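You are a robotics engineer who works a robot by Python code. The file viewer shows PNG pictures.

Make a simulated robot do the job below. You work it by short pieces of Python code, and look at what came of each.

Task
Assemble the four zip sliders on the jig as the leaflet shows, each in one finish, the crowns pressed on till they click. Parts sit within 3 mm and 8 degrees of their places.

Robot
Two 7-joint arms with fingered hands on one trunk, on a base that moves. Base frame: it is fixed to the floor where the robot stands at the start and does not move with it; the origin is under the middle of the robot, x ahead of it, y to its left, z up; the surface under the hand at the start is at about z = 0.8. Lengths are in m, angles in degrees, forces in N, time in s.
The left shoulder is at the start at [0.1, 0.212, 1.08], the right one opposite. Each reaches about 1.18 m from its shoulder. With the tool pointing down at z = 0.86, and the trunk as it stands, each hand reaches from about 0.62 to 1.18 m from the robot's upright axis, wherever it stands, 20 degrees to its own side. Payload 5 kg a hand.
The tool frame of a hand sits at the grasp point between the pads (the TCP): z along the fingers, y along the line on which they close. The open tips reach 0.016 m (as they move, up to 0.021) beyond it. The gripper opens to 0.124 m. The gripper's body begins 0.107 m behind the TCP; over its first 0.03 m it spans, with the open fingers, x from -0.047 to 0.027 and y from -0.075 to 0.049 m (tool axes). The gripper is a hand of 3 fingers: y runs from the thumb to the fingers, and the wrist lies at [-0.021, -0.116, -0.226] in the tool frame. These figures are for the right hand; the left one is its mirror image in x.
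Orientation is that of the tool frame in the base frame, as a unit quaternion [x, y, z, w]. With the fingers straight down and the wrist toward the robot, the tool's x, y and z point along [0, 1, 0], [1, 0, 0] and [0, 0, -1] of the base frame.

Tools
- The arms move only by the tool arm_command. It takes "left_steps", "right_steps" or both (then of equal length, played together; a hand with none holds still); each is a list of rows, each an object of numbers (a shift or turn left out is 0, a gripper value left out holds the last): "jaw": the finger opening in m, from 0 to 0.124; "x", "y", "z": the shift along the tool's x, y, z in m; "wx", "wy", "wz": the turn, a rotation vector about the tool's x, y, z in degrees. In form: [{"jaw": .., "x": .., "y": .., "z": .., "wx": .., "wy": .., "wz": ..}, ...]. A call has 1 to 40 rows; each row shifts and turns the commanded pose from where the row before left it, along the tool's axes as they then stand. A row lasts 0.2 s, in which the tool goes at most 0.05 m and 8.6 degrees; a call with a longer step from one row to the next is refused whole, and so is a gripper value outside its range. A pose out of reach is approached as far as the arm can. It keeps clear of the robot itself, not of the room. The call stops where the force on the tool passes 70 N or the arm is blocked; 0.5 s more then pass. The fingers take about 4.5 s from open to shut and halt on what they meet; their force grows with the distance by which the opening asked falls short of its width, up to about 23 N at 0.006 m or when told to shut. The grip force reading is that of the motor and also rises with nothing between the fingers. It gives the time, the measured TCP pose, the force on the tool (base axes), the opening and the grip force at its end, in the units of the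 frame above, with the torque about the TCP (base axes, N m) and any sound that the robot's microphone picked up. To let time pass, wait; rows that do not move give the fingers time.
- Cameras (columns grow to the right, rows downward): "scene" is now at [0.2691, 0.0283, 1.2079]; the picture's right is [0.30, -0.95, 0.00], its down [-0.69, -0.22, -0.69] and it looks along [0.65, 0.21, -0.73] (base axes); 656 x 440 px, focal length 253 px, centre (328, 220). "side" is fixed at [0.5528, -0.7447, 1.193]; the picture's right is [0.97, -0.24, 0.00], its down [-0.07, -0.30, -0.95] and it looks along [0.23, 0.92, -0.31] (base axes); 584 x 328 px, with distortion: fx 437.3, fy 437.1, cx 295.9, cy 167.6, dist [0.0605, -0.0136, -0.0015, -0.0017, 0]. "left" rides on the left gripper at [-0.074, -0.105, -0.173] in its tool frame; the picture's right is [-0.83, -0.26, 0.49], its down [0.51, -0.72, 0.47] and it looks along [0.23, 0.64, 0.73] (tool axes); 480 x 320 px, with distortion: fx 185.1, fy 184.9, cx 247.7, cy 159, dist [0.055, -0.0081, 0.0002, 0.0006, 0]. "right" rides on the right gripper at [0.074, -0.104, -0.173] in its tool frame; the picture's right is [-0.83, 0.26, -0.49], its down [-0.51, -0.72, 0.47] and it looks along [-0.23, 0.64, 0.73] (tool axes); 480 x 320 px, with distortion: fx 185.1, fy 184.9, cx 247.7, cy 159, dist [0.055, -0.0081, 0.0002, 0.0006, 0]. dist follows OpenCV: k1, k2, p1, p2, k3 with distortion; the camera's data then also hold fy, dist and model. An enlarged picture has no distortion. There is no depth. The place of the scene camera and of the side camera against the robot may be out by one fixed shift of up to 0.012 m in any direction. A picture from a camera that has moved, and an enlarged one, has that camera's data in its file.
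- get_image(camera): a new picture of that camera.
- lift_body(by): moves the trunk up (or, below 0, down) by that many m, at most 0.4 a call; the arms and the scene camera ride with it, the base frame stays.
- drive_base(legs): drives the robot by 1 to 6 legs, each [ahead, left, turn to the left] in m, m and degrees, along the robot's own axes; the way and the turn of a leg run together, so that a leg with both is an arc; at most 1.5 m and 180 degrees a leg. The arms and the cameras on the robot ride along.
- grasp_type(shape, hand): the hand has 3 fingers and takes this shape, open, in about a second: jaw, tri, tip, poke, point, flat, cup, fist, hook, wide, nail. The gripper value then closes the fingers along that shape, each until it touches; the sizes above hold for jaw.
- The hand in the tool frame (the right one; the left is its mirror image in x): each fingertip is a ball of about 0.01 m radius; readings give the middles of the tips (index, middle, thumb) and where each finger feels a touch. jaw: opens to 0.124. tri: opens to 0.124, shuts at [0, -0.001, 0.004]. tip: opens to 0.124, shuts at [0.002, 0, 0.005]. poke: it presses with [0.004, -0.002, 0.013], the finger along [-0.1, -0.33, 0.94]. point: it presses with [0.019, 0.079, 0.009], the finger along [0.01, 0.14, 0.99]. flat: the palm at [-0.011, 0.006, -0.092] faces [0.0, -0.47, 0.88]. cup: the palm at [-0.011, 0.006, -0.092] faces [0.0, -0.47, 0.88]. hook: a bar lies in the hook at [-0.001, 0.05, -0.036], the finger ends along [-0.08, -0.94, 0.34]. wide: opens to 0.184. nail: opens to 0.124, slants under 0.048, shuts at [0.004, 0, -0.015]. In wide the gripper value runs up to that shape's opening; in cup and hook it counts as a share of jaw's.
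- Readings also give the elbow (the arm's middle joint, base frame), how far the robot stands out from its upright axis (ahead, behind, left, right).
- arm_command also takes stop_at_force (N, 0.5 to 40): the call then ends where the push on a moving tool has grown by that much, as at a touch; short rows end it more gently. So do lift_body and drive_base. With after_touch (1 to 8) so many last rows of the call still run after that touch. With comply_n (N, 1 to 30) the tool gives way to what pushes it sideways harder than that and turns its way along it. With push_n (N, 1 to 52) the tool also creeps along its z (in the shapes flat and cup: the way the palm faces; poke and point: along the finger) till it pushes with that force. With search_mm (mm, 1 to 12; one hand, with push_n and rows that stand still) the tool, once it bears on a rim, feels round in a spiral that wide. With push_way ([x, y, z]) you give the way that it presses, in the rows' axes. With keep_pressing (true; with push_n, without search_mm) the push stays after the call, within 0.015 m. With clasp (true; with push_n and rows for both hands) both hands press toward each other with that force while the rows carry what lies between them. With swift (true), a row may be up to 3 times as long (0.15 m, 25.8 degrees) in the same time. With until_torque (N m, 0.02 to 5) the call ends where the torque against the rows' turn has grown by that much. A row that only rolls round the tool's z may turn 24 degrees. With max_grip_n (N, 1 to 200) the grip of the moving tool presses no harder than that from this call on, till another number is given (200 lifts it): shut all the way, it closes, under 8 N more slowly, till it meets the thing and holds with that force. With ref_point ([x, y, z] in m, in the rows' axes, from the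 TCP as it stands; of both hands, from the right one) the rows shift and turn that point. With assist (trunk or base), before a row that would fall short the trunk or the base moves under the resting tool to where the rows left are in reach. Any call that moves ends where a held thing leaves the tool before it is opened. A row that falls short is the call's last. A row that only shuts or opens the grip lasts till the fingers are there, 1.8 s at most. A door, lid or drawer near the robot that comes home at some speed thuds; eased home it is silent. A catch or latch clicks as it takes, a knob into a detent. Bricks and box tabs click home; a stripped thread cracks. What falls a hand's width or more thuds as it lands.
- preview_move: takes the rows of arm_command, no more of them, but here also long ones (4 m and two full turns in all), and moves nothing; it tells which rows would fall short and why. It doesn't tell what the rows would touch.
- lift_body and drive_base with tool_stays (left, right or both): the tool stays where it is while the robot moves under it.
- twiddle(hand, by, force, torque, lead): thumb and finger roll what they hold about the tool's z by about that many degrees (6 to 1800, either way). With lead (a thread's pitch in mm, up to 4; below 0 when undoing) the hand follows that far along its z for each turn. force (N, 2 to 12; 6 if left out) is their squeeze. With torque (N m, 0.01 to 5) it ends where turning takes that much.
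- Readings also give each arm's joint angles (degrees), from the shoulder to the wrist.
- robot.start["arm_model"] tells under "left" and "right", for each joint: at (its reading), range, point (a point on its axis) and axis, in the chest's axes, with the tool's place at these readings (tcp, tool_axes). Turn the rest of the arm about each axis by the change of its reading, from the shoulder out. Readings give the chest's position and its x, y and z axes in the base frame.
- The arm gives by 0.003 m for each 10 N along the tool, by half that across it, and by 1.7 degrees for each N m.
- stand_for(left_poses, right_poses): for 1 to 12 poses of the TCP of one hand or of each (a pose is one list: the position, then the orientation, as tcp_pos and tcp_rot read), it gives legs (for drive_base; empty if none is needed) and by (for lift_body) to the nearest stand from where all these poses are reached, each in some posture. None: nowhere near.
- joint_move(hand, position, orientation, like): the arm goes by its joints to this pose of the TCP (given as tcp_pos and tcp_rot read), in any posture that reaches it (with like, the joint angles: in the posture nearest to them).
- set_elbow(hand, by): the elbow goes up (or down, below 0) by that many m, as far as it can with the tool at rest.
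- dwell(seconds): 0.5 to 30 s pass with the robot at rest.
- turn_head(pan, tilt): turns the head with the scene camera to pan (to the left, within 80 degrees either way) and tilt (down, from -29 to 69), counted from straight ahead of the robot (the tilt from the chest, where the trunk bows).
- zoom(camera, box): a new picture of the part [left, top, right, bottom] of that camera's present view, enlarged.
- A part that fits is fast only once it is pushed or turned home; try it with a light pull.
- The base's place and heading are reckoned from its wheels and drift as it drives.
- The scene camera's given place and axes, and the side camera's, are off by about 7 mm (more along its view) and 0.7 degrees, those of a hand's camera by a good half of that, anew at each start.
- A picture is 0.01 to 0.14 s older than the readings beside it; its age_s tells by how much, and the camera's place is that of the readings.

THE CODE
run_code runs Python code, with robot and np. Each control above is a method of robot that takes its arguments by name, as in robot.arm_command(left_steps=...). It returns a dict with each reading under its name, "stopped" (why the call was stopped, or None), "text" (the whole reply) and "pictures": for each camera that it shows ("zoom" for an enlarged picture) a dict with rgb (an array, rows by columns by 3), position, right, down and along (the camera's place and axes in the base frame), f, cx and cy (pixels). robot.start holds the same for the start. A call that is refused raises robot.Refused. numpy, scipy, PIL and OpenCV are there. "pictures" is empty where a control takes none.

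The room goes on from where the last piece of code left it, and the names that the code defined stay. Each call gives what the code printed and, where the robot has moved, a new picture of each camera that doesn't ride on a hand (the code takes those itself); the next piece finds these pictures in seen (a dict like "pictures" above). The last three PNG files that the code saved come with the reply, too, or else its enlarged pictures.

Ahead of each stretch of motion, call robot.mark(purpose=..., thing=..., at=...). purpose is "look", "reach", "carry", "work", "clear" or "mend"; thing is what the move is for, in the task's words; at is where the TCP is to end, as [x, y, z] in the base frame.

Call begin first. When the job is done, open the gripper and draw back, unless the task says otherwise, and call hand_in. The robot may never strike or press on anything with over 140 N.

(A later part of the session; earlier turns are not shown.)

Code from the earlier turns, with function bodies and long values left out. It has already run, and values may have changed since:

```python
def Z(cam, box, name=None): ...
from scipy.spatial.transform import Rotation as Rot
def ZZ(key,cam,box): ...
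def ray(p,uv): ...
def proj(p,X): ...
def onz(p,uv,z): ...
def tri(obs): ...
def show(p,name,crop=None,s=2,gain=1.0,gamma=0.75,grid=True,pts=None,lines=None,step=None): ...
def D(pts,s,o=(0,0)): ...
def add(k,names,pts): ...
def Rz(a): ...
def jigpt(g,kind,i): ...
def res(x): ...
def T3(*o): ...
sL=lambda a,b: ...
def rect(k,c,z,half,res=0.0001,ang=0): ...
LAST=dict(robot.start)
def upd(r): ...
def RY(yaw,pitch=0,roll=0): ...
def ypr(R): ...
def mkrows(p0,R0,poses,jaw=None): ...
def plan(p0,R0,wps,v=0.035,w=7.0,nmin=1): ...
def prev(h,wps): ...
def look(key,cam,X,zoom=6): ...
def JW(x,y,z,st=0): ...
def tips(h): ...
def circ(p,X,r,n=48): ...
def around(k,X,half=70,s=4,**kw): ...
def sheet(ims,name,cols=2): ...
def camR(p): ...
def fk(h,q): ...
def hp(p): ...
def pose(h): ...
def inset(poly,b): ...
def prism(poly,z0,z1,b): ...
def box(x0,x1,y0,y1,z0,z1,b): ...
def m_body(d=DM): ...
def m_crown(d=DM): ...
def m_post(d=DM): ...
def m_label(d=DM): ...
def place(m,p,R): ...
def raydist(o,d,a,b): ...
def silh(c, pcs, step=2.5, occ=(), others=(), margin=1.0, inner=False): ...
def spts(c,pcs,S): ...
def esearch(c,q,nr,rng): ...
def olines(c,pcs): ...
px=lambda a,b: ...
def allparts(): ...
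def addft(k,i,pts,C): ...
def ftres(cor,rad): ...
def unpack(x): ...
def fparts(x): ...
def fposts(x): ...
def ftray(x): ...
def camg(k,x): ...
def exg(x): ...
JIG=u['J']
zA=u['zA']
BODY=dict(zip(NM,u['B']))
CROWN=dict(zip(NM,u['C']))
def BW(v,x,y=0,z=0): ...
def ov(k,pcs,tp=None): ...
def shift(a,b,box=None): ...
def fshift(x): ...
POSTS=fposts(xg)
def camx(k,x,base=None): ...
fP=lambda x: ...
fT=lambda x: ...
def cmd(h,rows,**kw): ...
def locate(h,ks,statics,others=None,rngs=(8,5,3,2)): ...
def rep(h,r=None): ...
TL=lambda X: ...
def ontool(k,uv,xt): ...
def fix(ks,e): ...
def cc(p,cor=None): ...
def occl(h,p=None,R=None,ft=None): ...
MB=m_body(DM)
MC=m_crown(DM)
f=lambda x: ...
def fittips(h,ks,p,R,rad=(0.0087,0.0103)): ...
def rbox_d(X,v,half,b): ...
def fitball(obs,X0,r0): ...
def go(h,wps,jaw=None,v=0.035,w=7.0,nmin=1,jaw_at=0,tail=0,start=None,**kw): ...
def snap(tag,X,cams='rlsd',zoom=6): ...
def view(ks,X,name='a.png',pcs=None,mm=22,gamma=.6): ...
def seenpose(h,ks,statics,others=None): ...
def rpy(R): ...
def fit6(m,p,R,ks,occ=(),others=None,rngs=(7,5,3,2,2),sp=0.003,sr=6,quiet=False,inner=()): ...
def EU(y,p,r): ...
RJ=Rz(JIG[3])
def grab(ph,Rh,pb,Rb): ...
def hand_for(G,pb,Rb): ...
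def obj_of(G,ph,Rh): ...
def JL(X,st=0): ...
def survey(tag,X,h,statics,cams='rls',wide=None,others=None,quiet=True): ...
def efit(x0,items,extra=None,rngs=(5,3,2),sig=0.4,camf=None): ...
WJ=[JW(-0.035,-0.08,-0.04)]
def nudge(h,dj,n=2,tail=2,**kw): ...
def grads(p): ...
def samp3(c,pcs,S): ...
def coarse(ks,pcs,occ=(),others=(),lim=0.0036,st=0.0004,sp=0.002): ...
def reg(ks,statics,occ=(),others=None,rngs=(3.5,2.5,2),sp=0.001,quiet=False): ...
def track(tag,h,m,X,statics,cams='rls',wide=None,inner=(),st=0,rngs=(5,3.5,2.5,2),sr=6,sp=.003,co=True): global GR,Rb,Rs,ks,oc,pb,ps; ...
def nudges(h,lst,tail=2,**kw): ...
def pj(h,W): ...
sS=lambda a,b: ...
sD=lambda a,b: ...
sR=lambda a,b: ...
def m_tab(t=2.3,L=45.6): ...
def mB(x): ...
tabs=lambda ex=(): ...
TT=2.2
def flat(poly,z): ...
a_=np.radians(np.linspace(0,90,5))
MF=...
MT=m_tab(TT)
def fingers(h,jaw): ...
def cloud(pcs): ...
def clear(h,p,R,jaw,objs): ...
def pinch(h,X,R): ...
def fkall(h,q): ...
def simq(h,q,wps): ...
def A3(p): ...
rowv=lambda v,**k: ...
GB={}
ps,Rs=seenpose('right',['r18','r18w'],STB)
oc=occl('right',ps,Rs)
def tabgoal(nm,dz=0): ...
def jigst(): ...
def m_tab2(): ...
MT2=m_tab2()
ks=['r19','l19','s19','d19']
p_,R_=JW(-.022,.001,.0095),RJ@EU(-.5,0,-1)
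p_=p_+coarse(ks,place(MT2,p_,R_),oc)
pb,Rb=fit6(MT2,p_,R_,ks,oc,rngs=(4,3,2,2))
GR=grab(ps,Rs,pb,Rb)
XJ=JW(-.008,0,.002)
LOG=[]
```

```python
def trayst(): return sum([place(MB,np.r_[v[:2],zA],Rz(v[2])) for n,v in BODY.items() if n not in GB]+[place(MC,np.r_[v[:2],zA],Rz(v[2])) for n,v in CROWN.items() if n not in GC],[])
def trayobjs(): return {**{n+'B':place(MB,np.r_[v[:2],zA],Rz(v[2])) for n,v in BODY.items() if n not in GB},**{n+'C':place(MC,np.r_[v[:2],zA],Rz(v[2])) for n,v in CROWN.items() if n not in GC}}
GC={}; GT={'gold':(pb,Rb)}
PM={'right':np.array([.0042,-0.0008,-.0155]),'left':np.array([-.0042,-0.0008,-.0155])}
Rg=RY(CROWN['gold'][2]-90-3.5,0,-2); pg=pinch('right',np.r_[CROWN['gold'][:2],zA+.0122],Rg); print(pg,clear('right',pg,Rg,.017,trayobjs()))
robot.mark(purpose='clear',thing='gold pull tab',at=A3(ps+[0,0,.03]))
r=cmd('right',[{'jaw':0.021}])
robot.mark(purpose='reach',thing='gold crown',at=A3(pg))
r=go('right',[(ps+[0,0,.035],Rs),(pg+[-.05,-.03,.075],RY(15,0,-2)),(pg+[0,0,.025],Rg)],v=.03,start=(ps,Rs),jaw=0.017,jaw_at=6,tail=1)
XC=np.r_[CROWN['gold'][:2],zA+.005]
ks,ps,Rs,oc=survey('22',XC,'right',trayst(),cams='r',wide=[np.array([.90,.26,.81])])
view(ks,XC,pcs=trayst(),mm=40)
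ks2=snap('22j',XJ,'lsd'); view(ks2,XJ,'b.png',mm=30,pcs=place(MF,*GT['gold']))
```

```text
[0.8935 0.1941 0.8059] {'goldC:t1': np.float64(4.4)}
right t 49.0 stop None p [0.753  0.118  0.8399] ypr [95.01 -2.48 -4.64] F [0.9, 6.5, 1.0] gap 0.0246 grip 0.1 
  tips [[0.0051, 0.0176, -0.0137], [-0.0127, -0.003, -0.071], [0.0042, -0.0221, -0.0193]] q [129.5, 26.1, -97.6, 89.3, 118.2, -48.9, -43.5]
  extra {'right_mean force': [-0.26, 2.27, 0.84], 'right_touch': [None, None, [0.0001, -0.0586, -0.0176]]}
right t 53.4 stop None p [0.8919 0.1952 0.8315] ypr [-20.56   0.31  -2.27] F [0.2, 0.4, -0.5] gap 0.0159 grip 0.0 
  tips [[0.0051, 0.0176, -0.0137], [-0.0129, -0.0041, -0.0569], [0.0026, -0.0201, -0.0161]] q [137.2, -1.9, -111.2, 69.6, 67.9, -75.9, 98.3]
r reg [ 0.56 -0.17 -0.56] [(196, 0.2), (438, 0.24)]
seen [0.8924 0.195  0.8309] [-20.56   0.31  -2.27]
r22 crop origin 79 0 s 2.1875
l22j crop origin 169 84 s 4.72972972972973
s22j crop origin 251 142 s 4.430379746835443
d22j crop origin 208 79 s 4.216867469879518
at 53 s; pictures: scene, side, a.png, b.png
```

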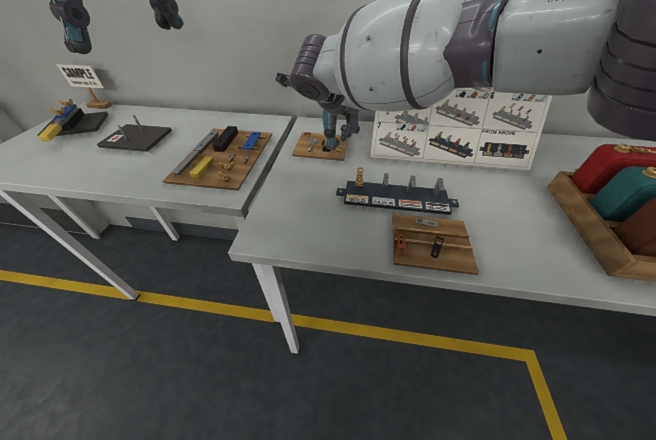

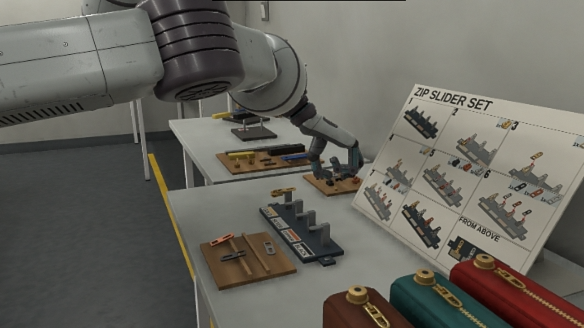

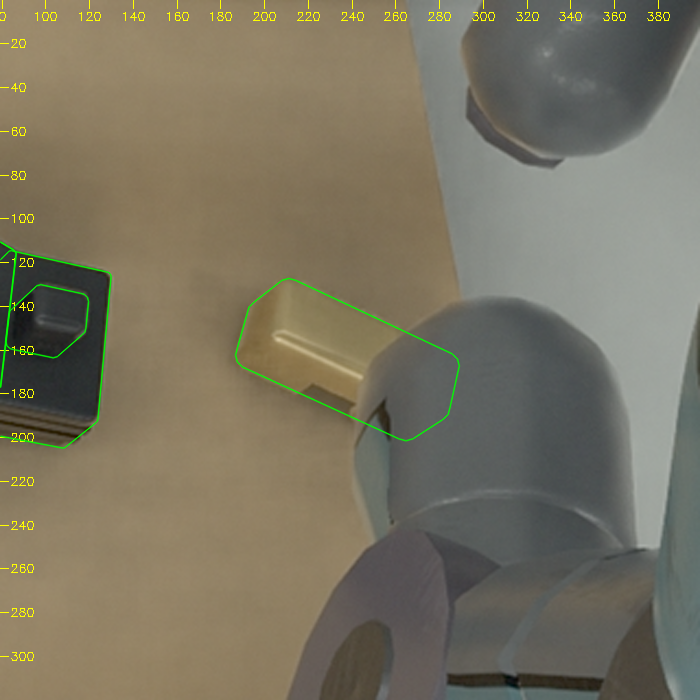

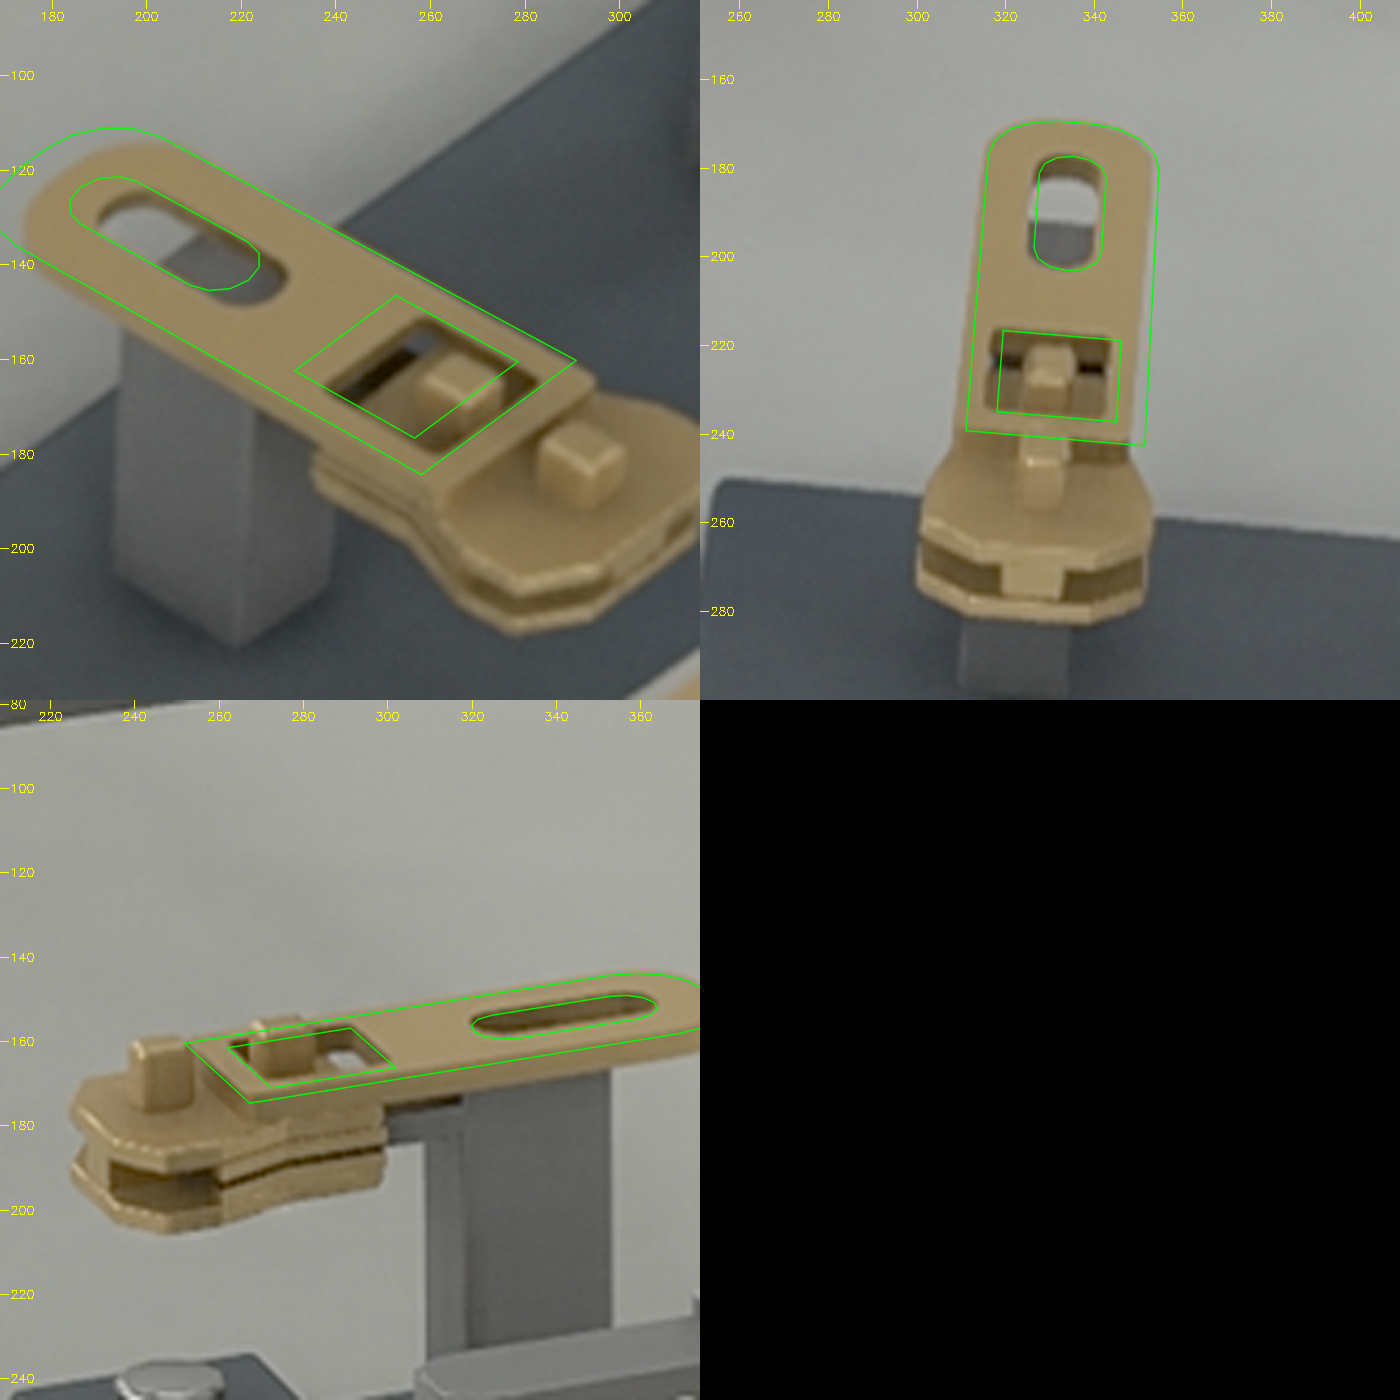

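```python
def fingers(h,jaw):
    m=1 if h=='right' else -1; i=np.array([.005*m,jaw/2+.0100,-.0143]); t=np.array([.003*m,-jaw/2-.0115,-.0165])
    return {'i1':(i,i+[.001*m,.017,-.0075],.0093),'i2':(i+[.001*m,.017,-.0075],i+[.005*m,.036,-.029],.010),'t1':(t,t+[-.002*m,-.025,-.008],.011),'t2':(t+[-.002*m,-.025,-.0075],t+[0,-.04,-.04],.0125),'m':(np.array([-.014*m,.003,-.04]),np.array([-.014*m,.035,-.04]),.011)}
for k in ks2: reg([k],POSTS,(),place(MB,*GB['gold'])+place(MT,*GT['gold']),quiet=True)
GT['gold']=fit6(MT2,*GT['gold'],ks2,others=place(MB,*GB['gold']),rngs=(4,3,2,2),sr=2); print(JL(GT['gold'][0]),rpy(RJ.T@GT['gold'][1]))
GB['gold']=fit6(MB,*GB['gold'],ks2,others=place(MT,*GT['gold']),rngs=(3,2,2),sr=2,inner=(4,5)); print(JL(GB['gold'][0]),rpy(RJ.T@GB['gold'][1]))
r=go('right',[(pg+[0,0,.001],Rg)],v=.008,start=(ps,Rs),stop_at_force=4)
r=cmd('right',[{'z':0.0}]*3,push_n=3)
ks=snap('23',XC,'rd'); view(ks,XC,'b.png',mm=28)
```

```text
fit [0.727  0.1073 0.8539] ypr [ 9.1 -0.1  1.5] sd [0.03 0.01 0.01] [0.1 0.1 0.1] [('l22j', 180, 0.52), ('s22j', 138, 0.31), ('d22j', 137, 0.18)]
[-20.67  -0.11   0.27] [ 0.3198 -0.0865  1.5303]
fit [0.7393 0.1096 0.8457] ypr [10.7  0.1 -0.1] sd [0.02 0.02 0.02] [0.2 0.2 0.2] [('l22j', 63, 0.27), ('s22j', 49, 0.24), ('d22j', 58, 0.09), ('l22j', 27, 0.47), ('s22j', 26, 0.39), ('d22j', 31, 0.26)]
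[-8.11  0.21 -7.92] [ 1.9212  0.1216 -0.0684]
right t 54.9 stop None p [0.8927 0.1957 0.8075] ypr [-19.96   0.    -1.83] F [1.0, -0.1, -0.7] gap 0.0159 grip 0.1 
  tips [[0.0051, 0.0176, -0.0137], [-0.0129, -0.0041, -0.0569], [0.0026, -0.0201, -0.0161]] q [133.9, -1.3, -108.6, 69.2, 64.3, -77.1, 97.3]
right t 55.7 stop None p [0.8914 0.1954 0.8035] ypr [-20.06  -0.01  -1.79] F [-0.4, -0.7, 0.6] gap 0.0159 grip 0.1 
  tips [[0.0051, 0.0176, -0.0137], [-0.0129, -0.0041, -0.0569], [0.0026, -0.0201, -0.0161]] q [133.7, -1.3, -108.7, 69.2, 64.0, -77.0, 97.4]
  extra {'right_mean force': [0.47, -0.06, -0.16]}
r23 crop origin 90 10 s 2.364864864864865
d23 crop origin 227 97 s 5.147058823529412
at 56 s; pictures: scene, side, b.png
```

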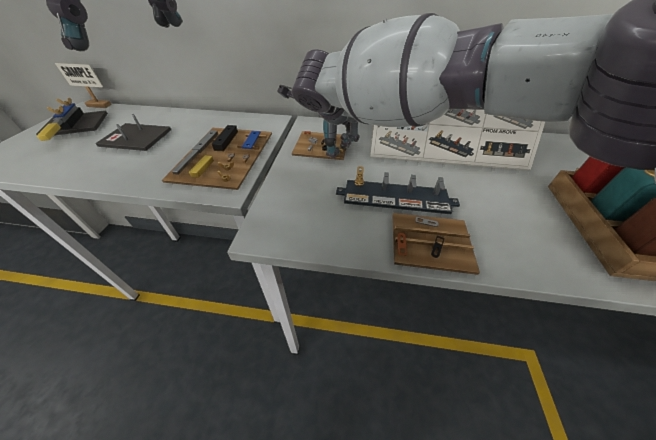

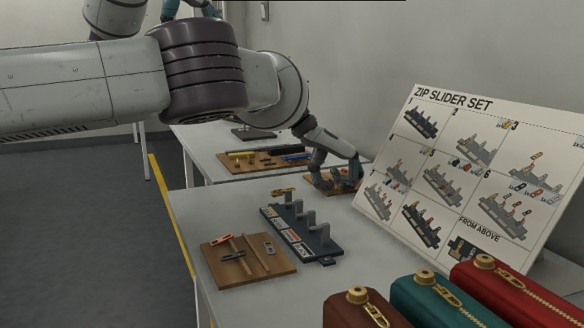

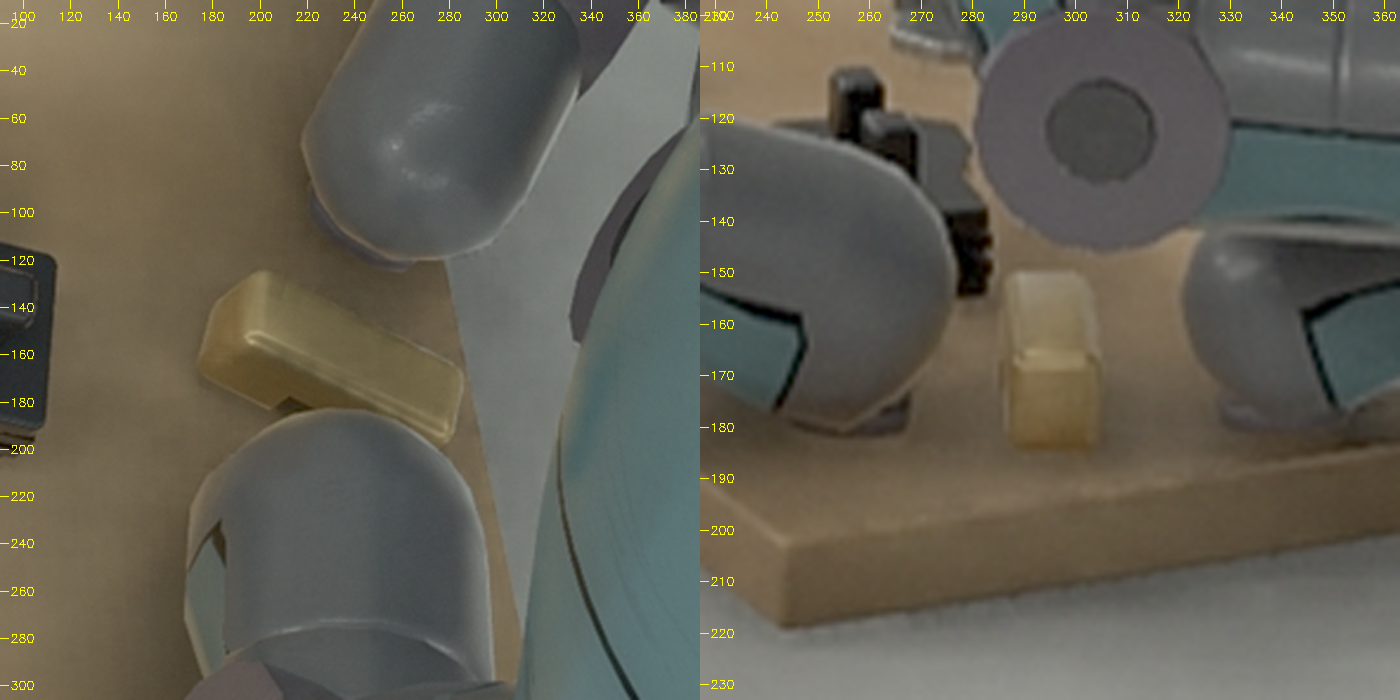

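```python
look('r23w','right',[.90,.25,.81],4); ps,Rs=seenpose('right',['r23','r23w'],trayst()); print('crown in tool',TL(np.r_[CROWN['gold'][:2],zA]))
r=cmd('right',[{'z':0.0},{'jaw':0.0}],push_n=3,max_grip_n=6)
ks=snap('24',XC,'rd'); view(ks,XC,'a.png',mm=28)
look('r24w','right',[.90,.25,.81],4); ps,Rs=seenpose('right',['r24','r24w'],trayst())
```

```text
reg [ 1.53 -1.42  0.13] [('r23', 218, 0.17), ('r23w', 476, 0.21)]
seen [0.8929 0.194  0.8037] [-20.06  -0.01  -1.79]
crown in tool [ 4.5 -0.7 -5.5]
right t 57.5 stop None p [0.8924 0.1951 0.8038] ypr [-20.09   0.07  -1.8 ] F [-0.1, 0.2, 1.6] gap 0.0033 grip 6.0 
  tips [[0.0062, 0.0097, -0.0149], [-0.0129, -0.0047, -0.0646], [0.0035, -0.0128, -0.0171]] q [133.5, -1.3, -108.7, 69.2, 63.9, -77.0, 97.4]
  extra {'right_mean force': [0.16, 0.19, 2.24], 'right_touch': [[0.0063, 0.0027, -0.0111], None, [0.0042, -0.0048, -0.0147]]}
r24 crop origin 93 14 s 2.348993288590604
d24 crop origin 227 97 s 5.147058823529412
reg [ 0.6  -1.05 -1.53] [('r24', 165, 0.22), ('r24w', 428, 0.22)]
seen [0.893  0.1941 0.8022] [-20.09   0.07  -1.8 ]
at 57 s; pictures: scene, side, a.png
```

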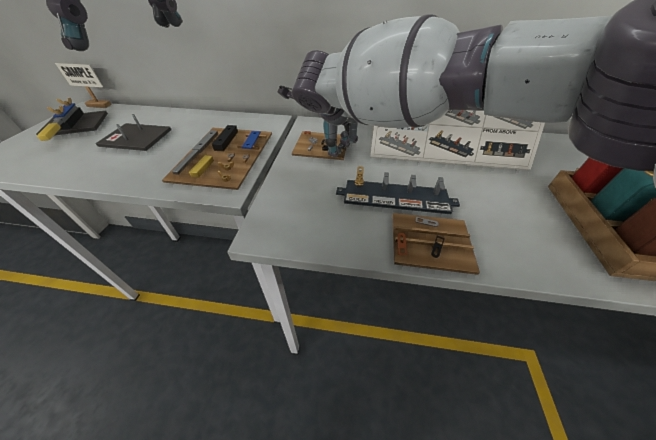

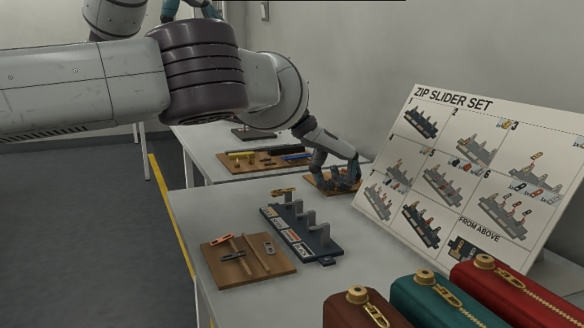

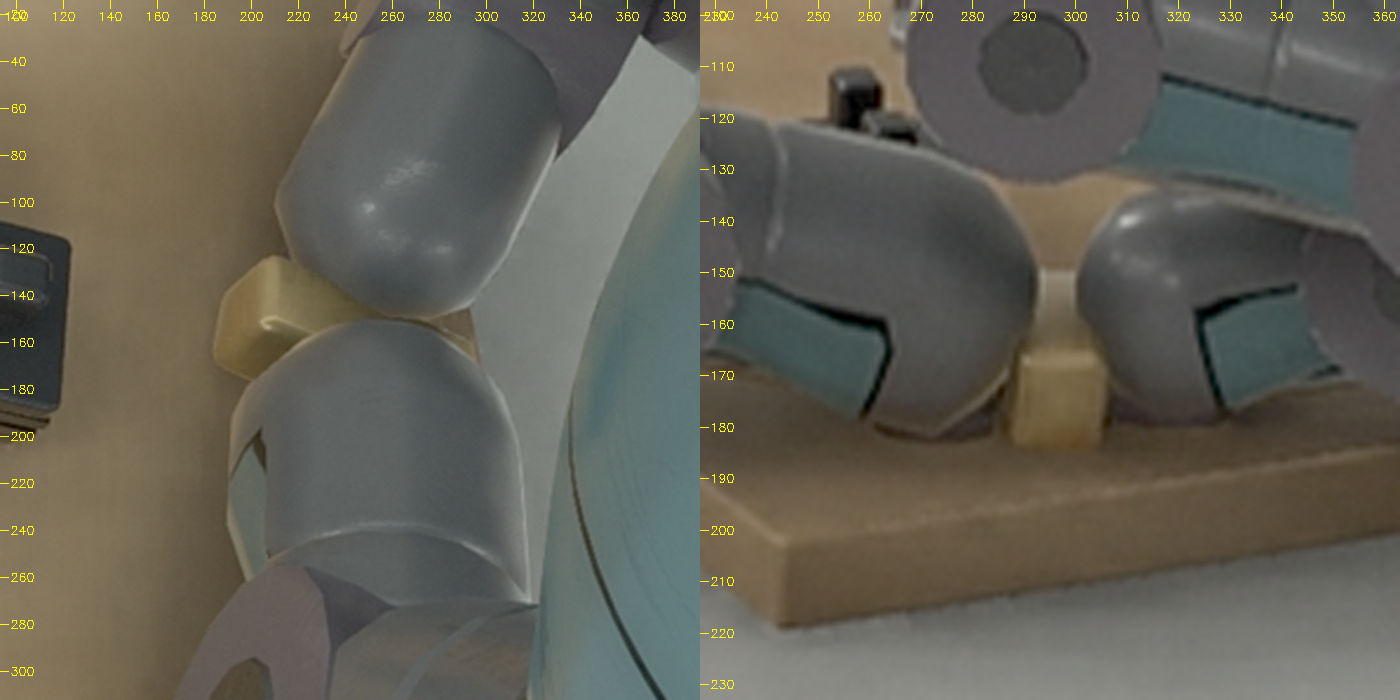

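```python
GR=grab(ps,Rs,np.r_[CROWN['gold'][:2],zA-.0005],Rz(CROWN['gold'][2]+180)); print(GR)
def crowngoal(nm,dz=0):
    p,R=GB[nm]; c=p+R@[-0.012,0,0.0077]; c[2]=JIG[2]; return c+[0,0,dz],Rz(rpy(R)[0])
pt,Rt=hand_for(GR,*crowngoal('gold',.011)); print(pt,ypr(Rt))
robot.mark(purpose='carry',thing='gold crown',at=A3(pt-[0,0,.008]))
r=go('right',[(ps+[0,0,.025],Rs),(ps+[-.04,-.02,.07],RY(15,0,-2)),(pt+[0,0,.02],Rt),(pt,Rt)],v=.022,w=6.5,start=(ps,Rs),tail=2); GC['gold']=None
def jigst(): return POSTS+sum([place(MB,*v) for v in GB.values() if v]+[place(MT,*v) for v in GT.values() if v]+[place(MC,*v) for v in GC.values() if v],[])
XJ=JW(-.02,0,.008)
track('25','right',MC,XJ,jigst(),cams='rlsd',wide=WJ,sr=3); print('goal',JL(crowngoal('gold')[0]))
view(ks,XJ,pcs=place(MC,pb,Rb),mm=24)
```

```text
(array([ 0.0045, -0.0007, -0.0064]), array([[-0.9984,  0.0564,  0.0011],
       [ 0.0564,  0.9979,  0.0314],
       [ 0.0006,  0.0314, -0.9995]]))
[0.7319 0.1088 0.8583] [97.4523  0.0653 -1.8006]
right t 62.2 stop None p [0.7319 0.1093 0.8585] ypr [97.4   0.02 -1.62] F [0.5, 0.2, -0.8] gap 0.0027 grip 6.5 
  tips [[0.0062, 0.0097, -0.0149], [-0.0123, -0.0027, -0.0718], [0.0035, -0.0128, -0.0171]] q [126.1, 26.2, -89.7, 90.6, 113.2, -58.7, -39.7]
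  extra {'right_mean force': [-0.06, -0.51, -0.73], 'right_touch': [[0.0032, 0.0023, -0.0114], None, [0.0037, -0.0046, -0.013]]}
r reg [-1.11 -0.82  0.12] [(258, 0.23), (416, 0.11)]
l reg [2.93 1.36 0.15] [(381, 0.22), (609, 0.14)]
s reg [ 0.05 -0.01 -0.09] [(611, 0.09), (935, 0.09)]
d reg [ 0.08  0.14 -0.08] [(358, 0.17), (885, 0.14)]
seen [0.7308 0.1084 0.8586] [97.4   0.02 -1.62]
fit [0.7268 0.1062 0.8644] ypr [14.5 -0.9 -5.9] sd [0.03 0.09 0.08] [0.8 0.6 0.8] [('r25', 21, 0.1), ('l25', 12, 0.31), ('s25', 16, 0.14), ('d25', 12, 0.45)]
pred [-21.21  -0.35  11.34] [ 1.9 -0.  -0.2] fit [-20.98  -1.19  10.73] [ 5.7 -0.9 -5.9]
goal [-20.09  -0.18   0.  ]
r25 crop origin 123 38 s 2.8225806451612905
l25 crop origin 191 100 s 5.737704918032787
s25 crop origin 264 158 s 5.384615384615385
d25 crop origin 222 96 s 5.223880597014926
at 62 s; pictures: scene, side, a.png
```

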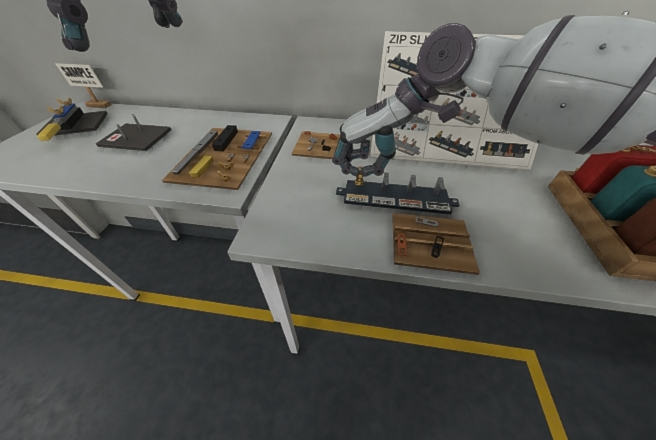

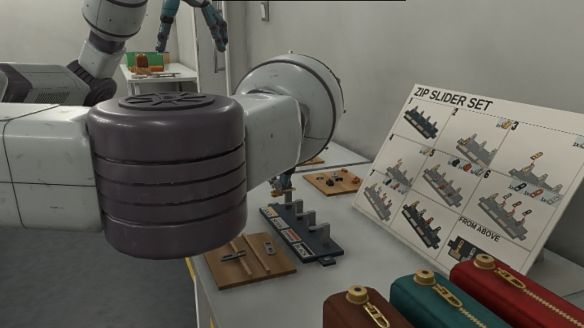

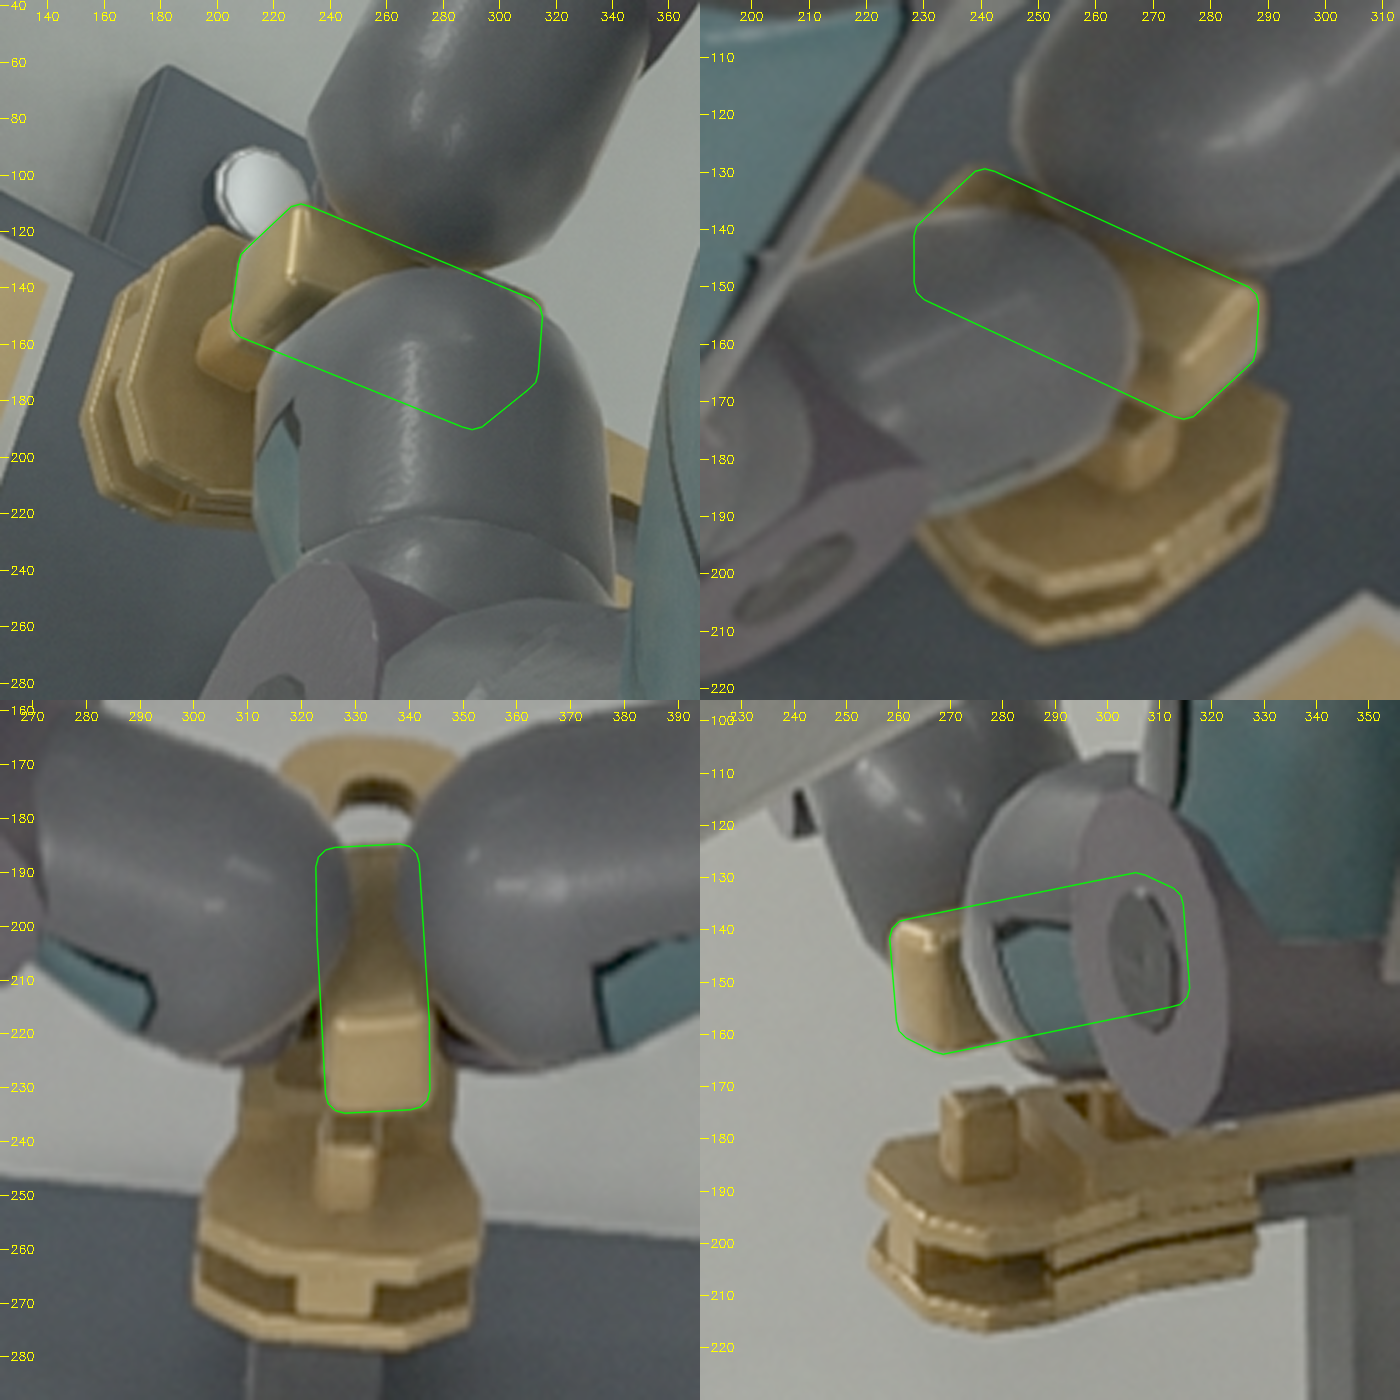

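```python
def lgo(h,goal,**kw):
    LOG.append(dict(q0=LAST[h+'_joint angles'],p0=ps,R0=Rs,goal=goal[-1])); r=go(h,goal,start=(ps,Rs),**kw); LOG[-1]['q1']=LAST[h+'_joint angles']; return r
def lend():
    L=LOG[-1]; L['p1']=ps; L['R1']=Rs; print('move err',(RJ.T@(ps-L['goal'][0])*1000).round(2),np.degrees(RJ.T@Rot.from_matrix(Rs@L['goal'][1].T).as_rotvec()).round(2),'dq',(np.array(L['q1'])-L['q0']).round(1))
r=lgo('right',[hand_for(GR,*crowngoal('gold',.008))],v=.003,w=3,tail=2)
track('26','right',MC,XJ,jigst(),cams='rlsd',wide=WJ,sr=2); print('goal',JL(crowngoal('gold')[0])); lend()
view(ks,XJ,pcs=place(MC,pb,Rb),mm=20)
```

```text
right t 63.3 stop None p [0.7324 0.1105 0.8561] ypr [93.48  1.79 -7.33] F [0.1, -1.1, 0.1] gap 0.0027 grip 5.6 
  tips [[0.0062, 0.0097, -0.0149], [-0.0123, -0.0027, -0.0718], [0.0035, -0.0128, -0.0171]] q [123.2, 28.4, -87.6, 91.4, 114.8, -54.9, -38.8]
  extra {'right_mean force': [-0.63, 0.3, 0.15], 'right_touch': [[0.0033, 0.0019, -0.0111], None, [0.0039, -0.0051, -0.0133]]}
r reg [-0.27 -1.47  0.07] [(224, 0.38), (415, 0.15)]
l reg [2.89 1.38 0.1 ] [(384, 0.22), (604, 0.14)]
s reg [ 0.01 -0.01 -0.  ] [(596, 0.1), (925, 0.09)]
d reg [ 0.03 -0.05  0.03] [(303, 0.21), (877, 0.12)]
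seen [0.7321 0.1091 0.8561] [93.48  1.79 -7.33]
fit [0.7283 0.1067 0.862 ] ypr [12.  -0.6 -1.3] sd [0.03 0.09 0.07] [0.8 0.6 0.8] [('r26', 21, 0.15), ('l26', 15, 0.22), ('s26', 16, 0.36), ('d26', 3, 1.01)]
pred [-19.52  -1.07   8.22] [ 1.9  0.1 -0. ] fit [-19.5   -0.98   8.33] [ 3.2 -0.6 -1.3]
goal [-20.09  -0.18   0.  ]
move err [ 0.56 -0.89  0.21] [-0.02  0.11 -0.04] dq [-2.9  2.2  2.1  0.8  1.6  3.8  0.9]
r26 crop origin 136 50 s 3.3333333333333335
l26 crop origin 202 110 s 6.862745098039215
s26 crop origin 276 169 s 6.481481481481482
d26 crop origin 233 107 s 6.25
at 63 s; pictures: scene, side, a.png
```

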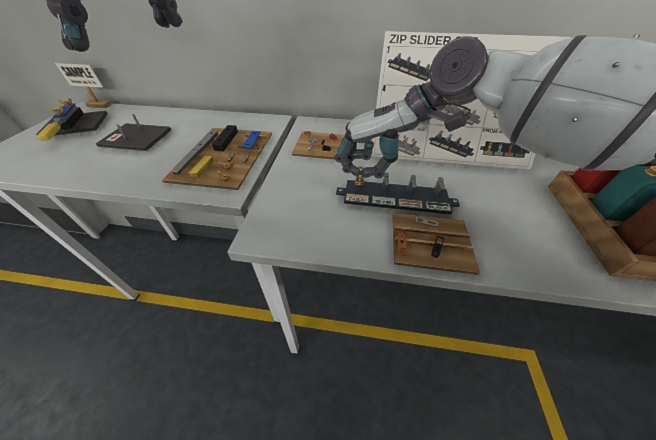

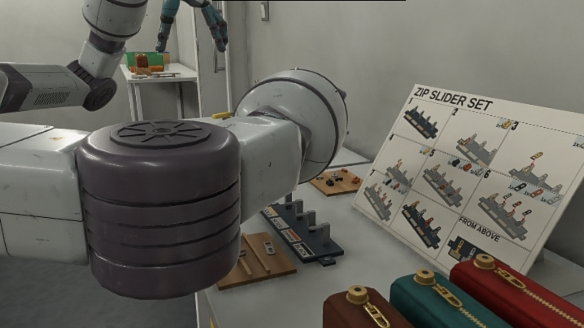

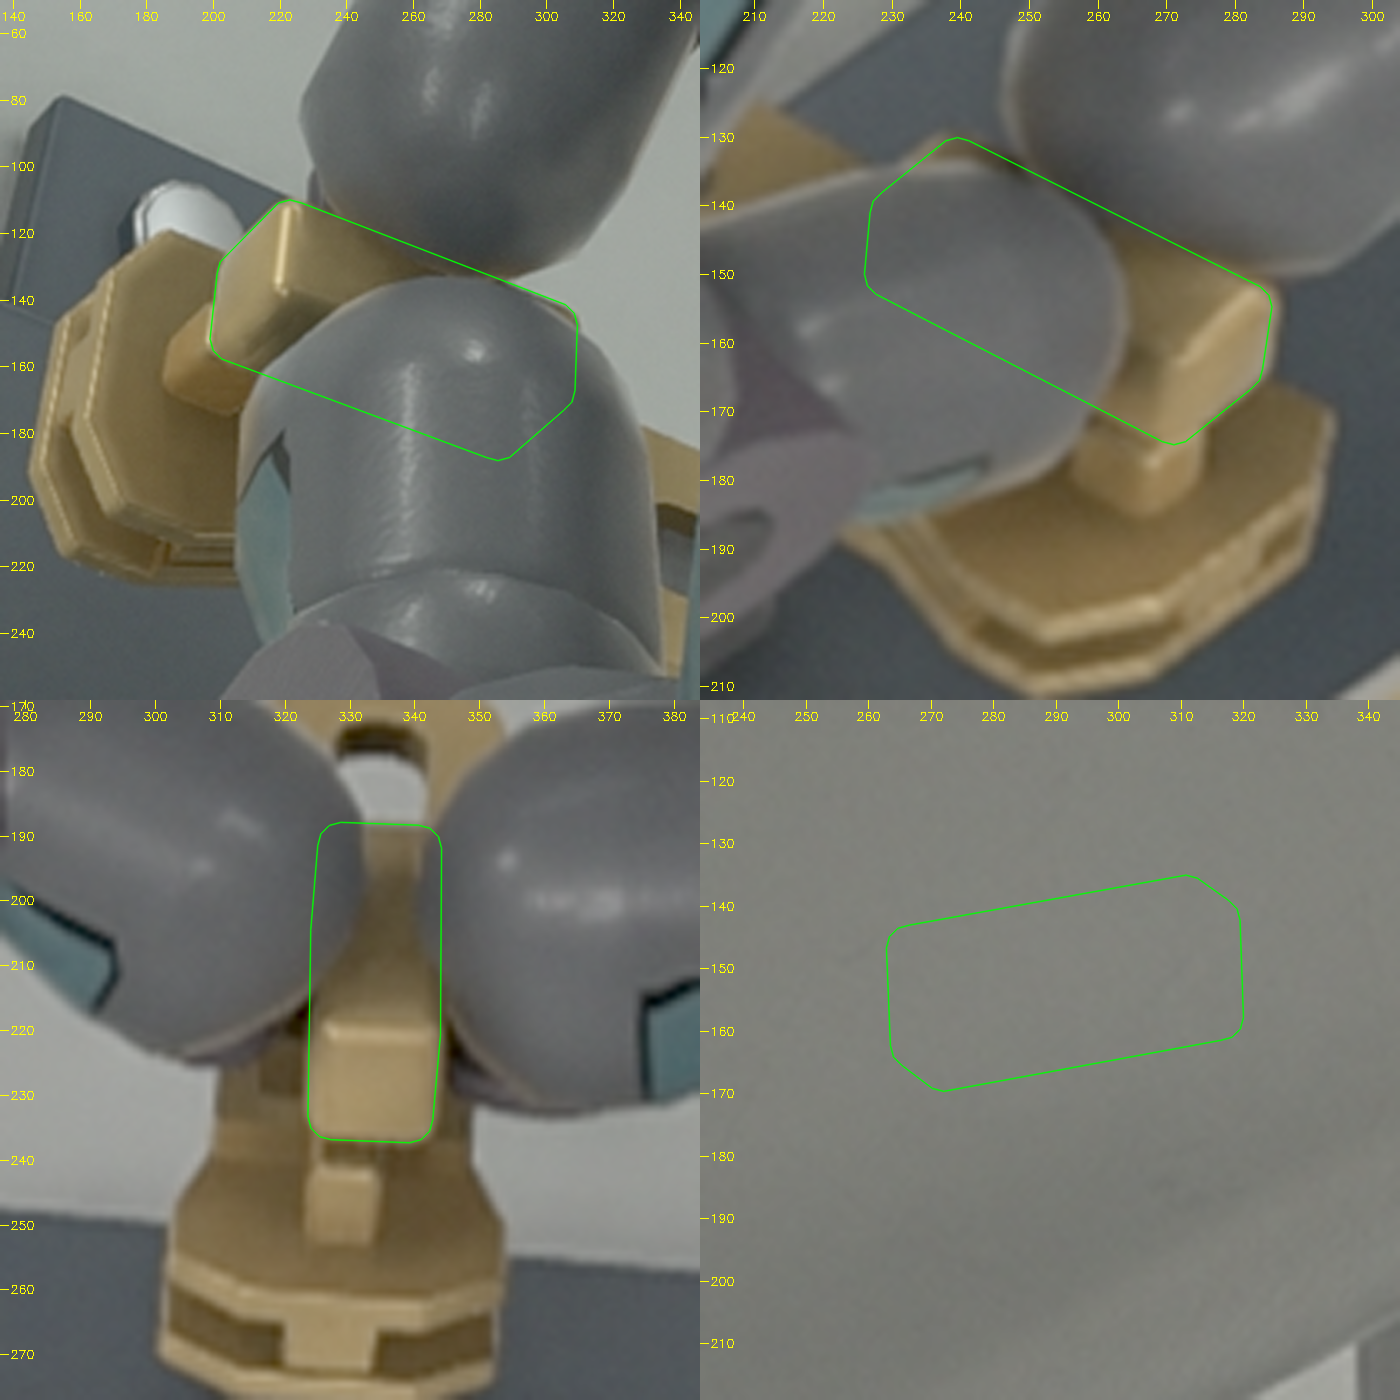

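```python
def tgoal(pg_): return (ps+pg_-pb,Rs)
r=lgo('right',[tgoal(crowngoal('gold',.0068)[0])],v=.002,tail=2)
track('27','right',MC,XJ,jigst(),cams='rls',wide=WJ,sr=1.5); print('goal',JL(crowngoal('gold')[0])); lend()
view(ks,XJ,pcs=place(MC,pb,Rb),mm=20)
```

```text
right t 64.0 stop None p [0.7328 0.1111 0.8548] ypr [93.57  1.95 -7.34] F [-0.1, 0.3, 0.5] gap 0.0027 grip 6.3 
  tips [[0.0062, 0.0097, -0.0149], [-0.0123, -0.0027, -0.0718], [0.0035, -0.0128, -0.0171]] q [123.1, 28.3, -87.6, 91.4, 114.6, -54.8, -38.8]
  extra {'right_mean force': [0.01, -0.01, 0.27], 'right_touch': [[0.0041, 0.0019, -0.0105], None, [0.0033, -0.0051, -0.0127]]}
r reg [-1.21 -0.86 -0.66] [(229, 0.19), (409, 0.11)]
l reg [2.91 1.37 0.12] [(380, 0.21), (607, 0.15)]
s reg [-0.05  0.02  0.02] [(596, 0.09), (925, 0.09)]
seen [0.7316 0.1102 0.8541] [93.57  1.95 -7.34]
fit [0.7279 0.1078 0.86  ] ypr [11.9 -1.2 -1.5] sd [0.03 0.08 0.07] [0.8 0.6 0.7] [('r27', 20, 0.16), ('l27', 14, 0.24), ('s27', 16, 0.34)]
pred [-19.84   0.19   6.34] [ 3.3 -0.5 -1.3] fit [-19.75   0.16   6.32] [ 3.1 -1.2 -1.5]
goal [-20.09  -0.18   0.  ]
move err [ 0.23  0.39 -0.47] [0.02 0.16 0.11] dq [-0.1 -0.1  0.   0.  -0.2  0.1  0. ]
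r27 crop origin 141 50 s 3.30188679245283
l27 crop origin 201 110 s 6.862745098039215
s27 crop origin 276 169 s 6.481481481481482
at 64 s; pictures: scene, side, a.png
```

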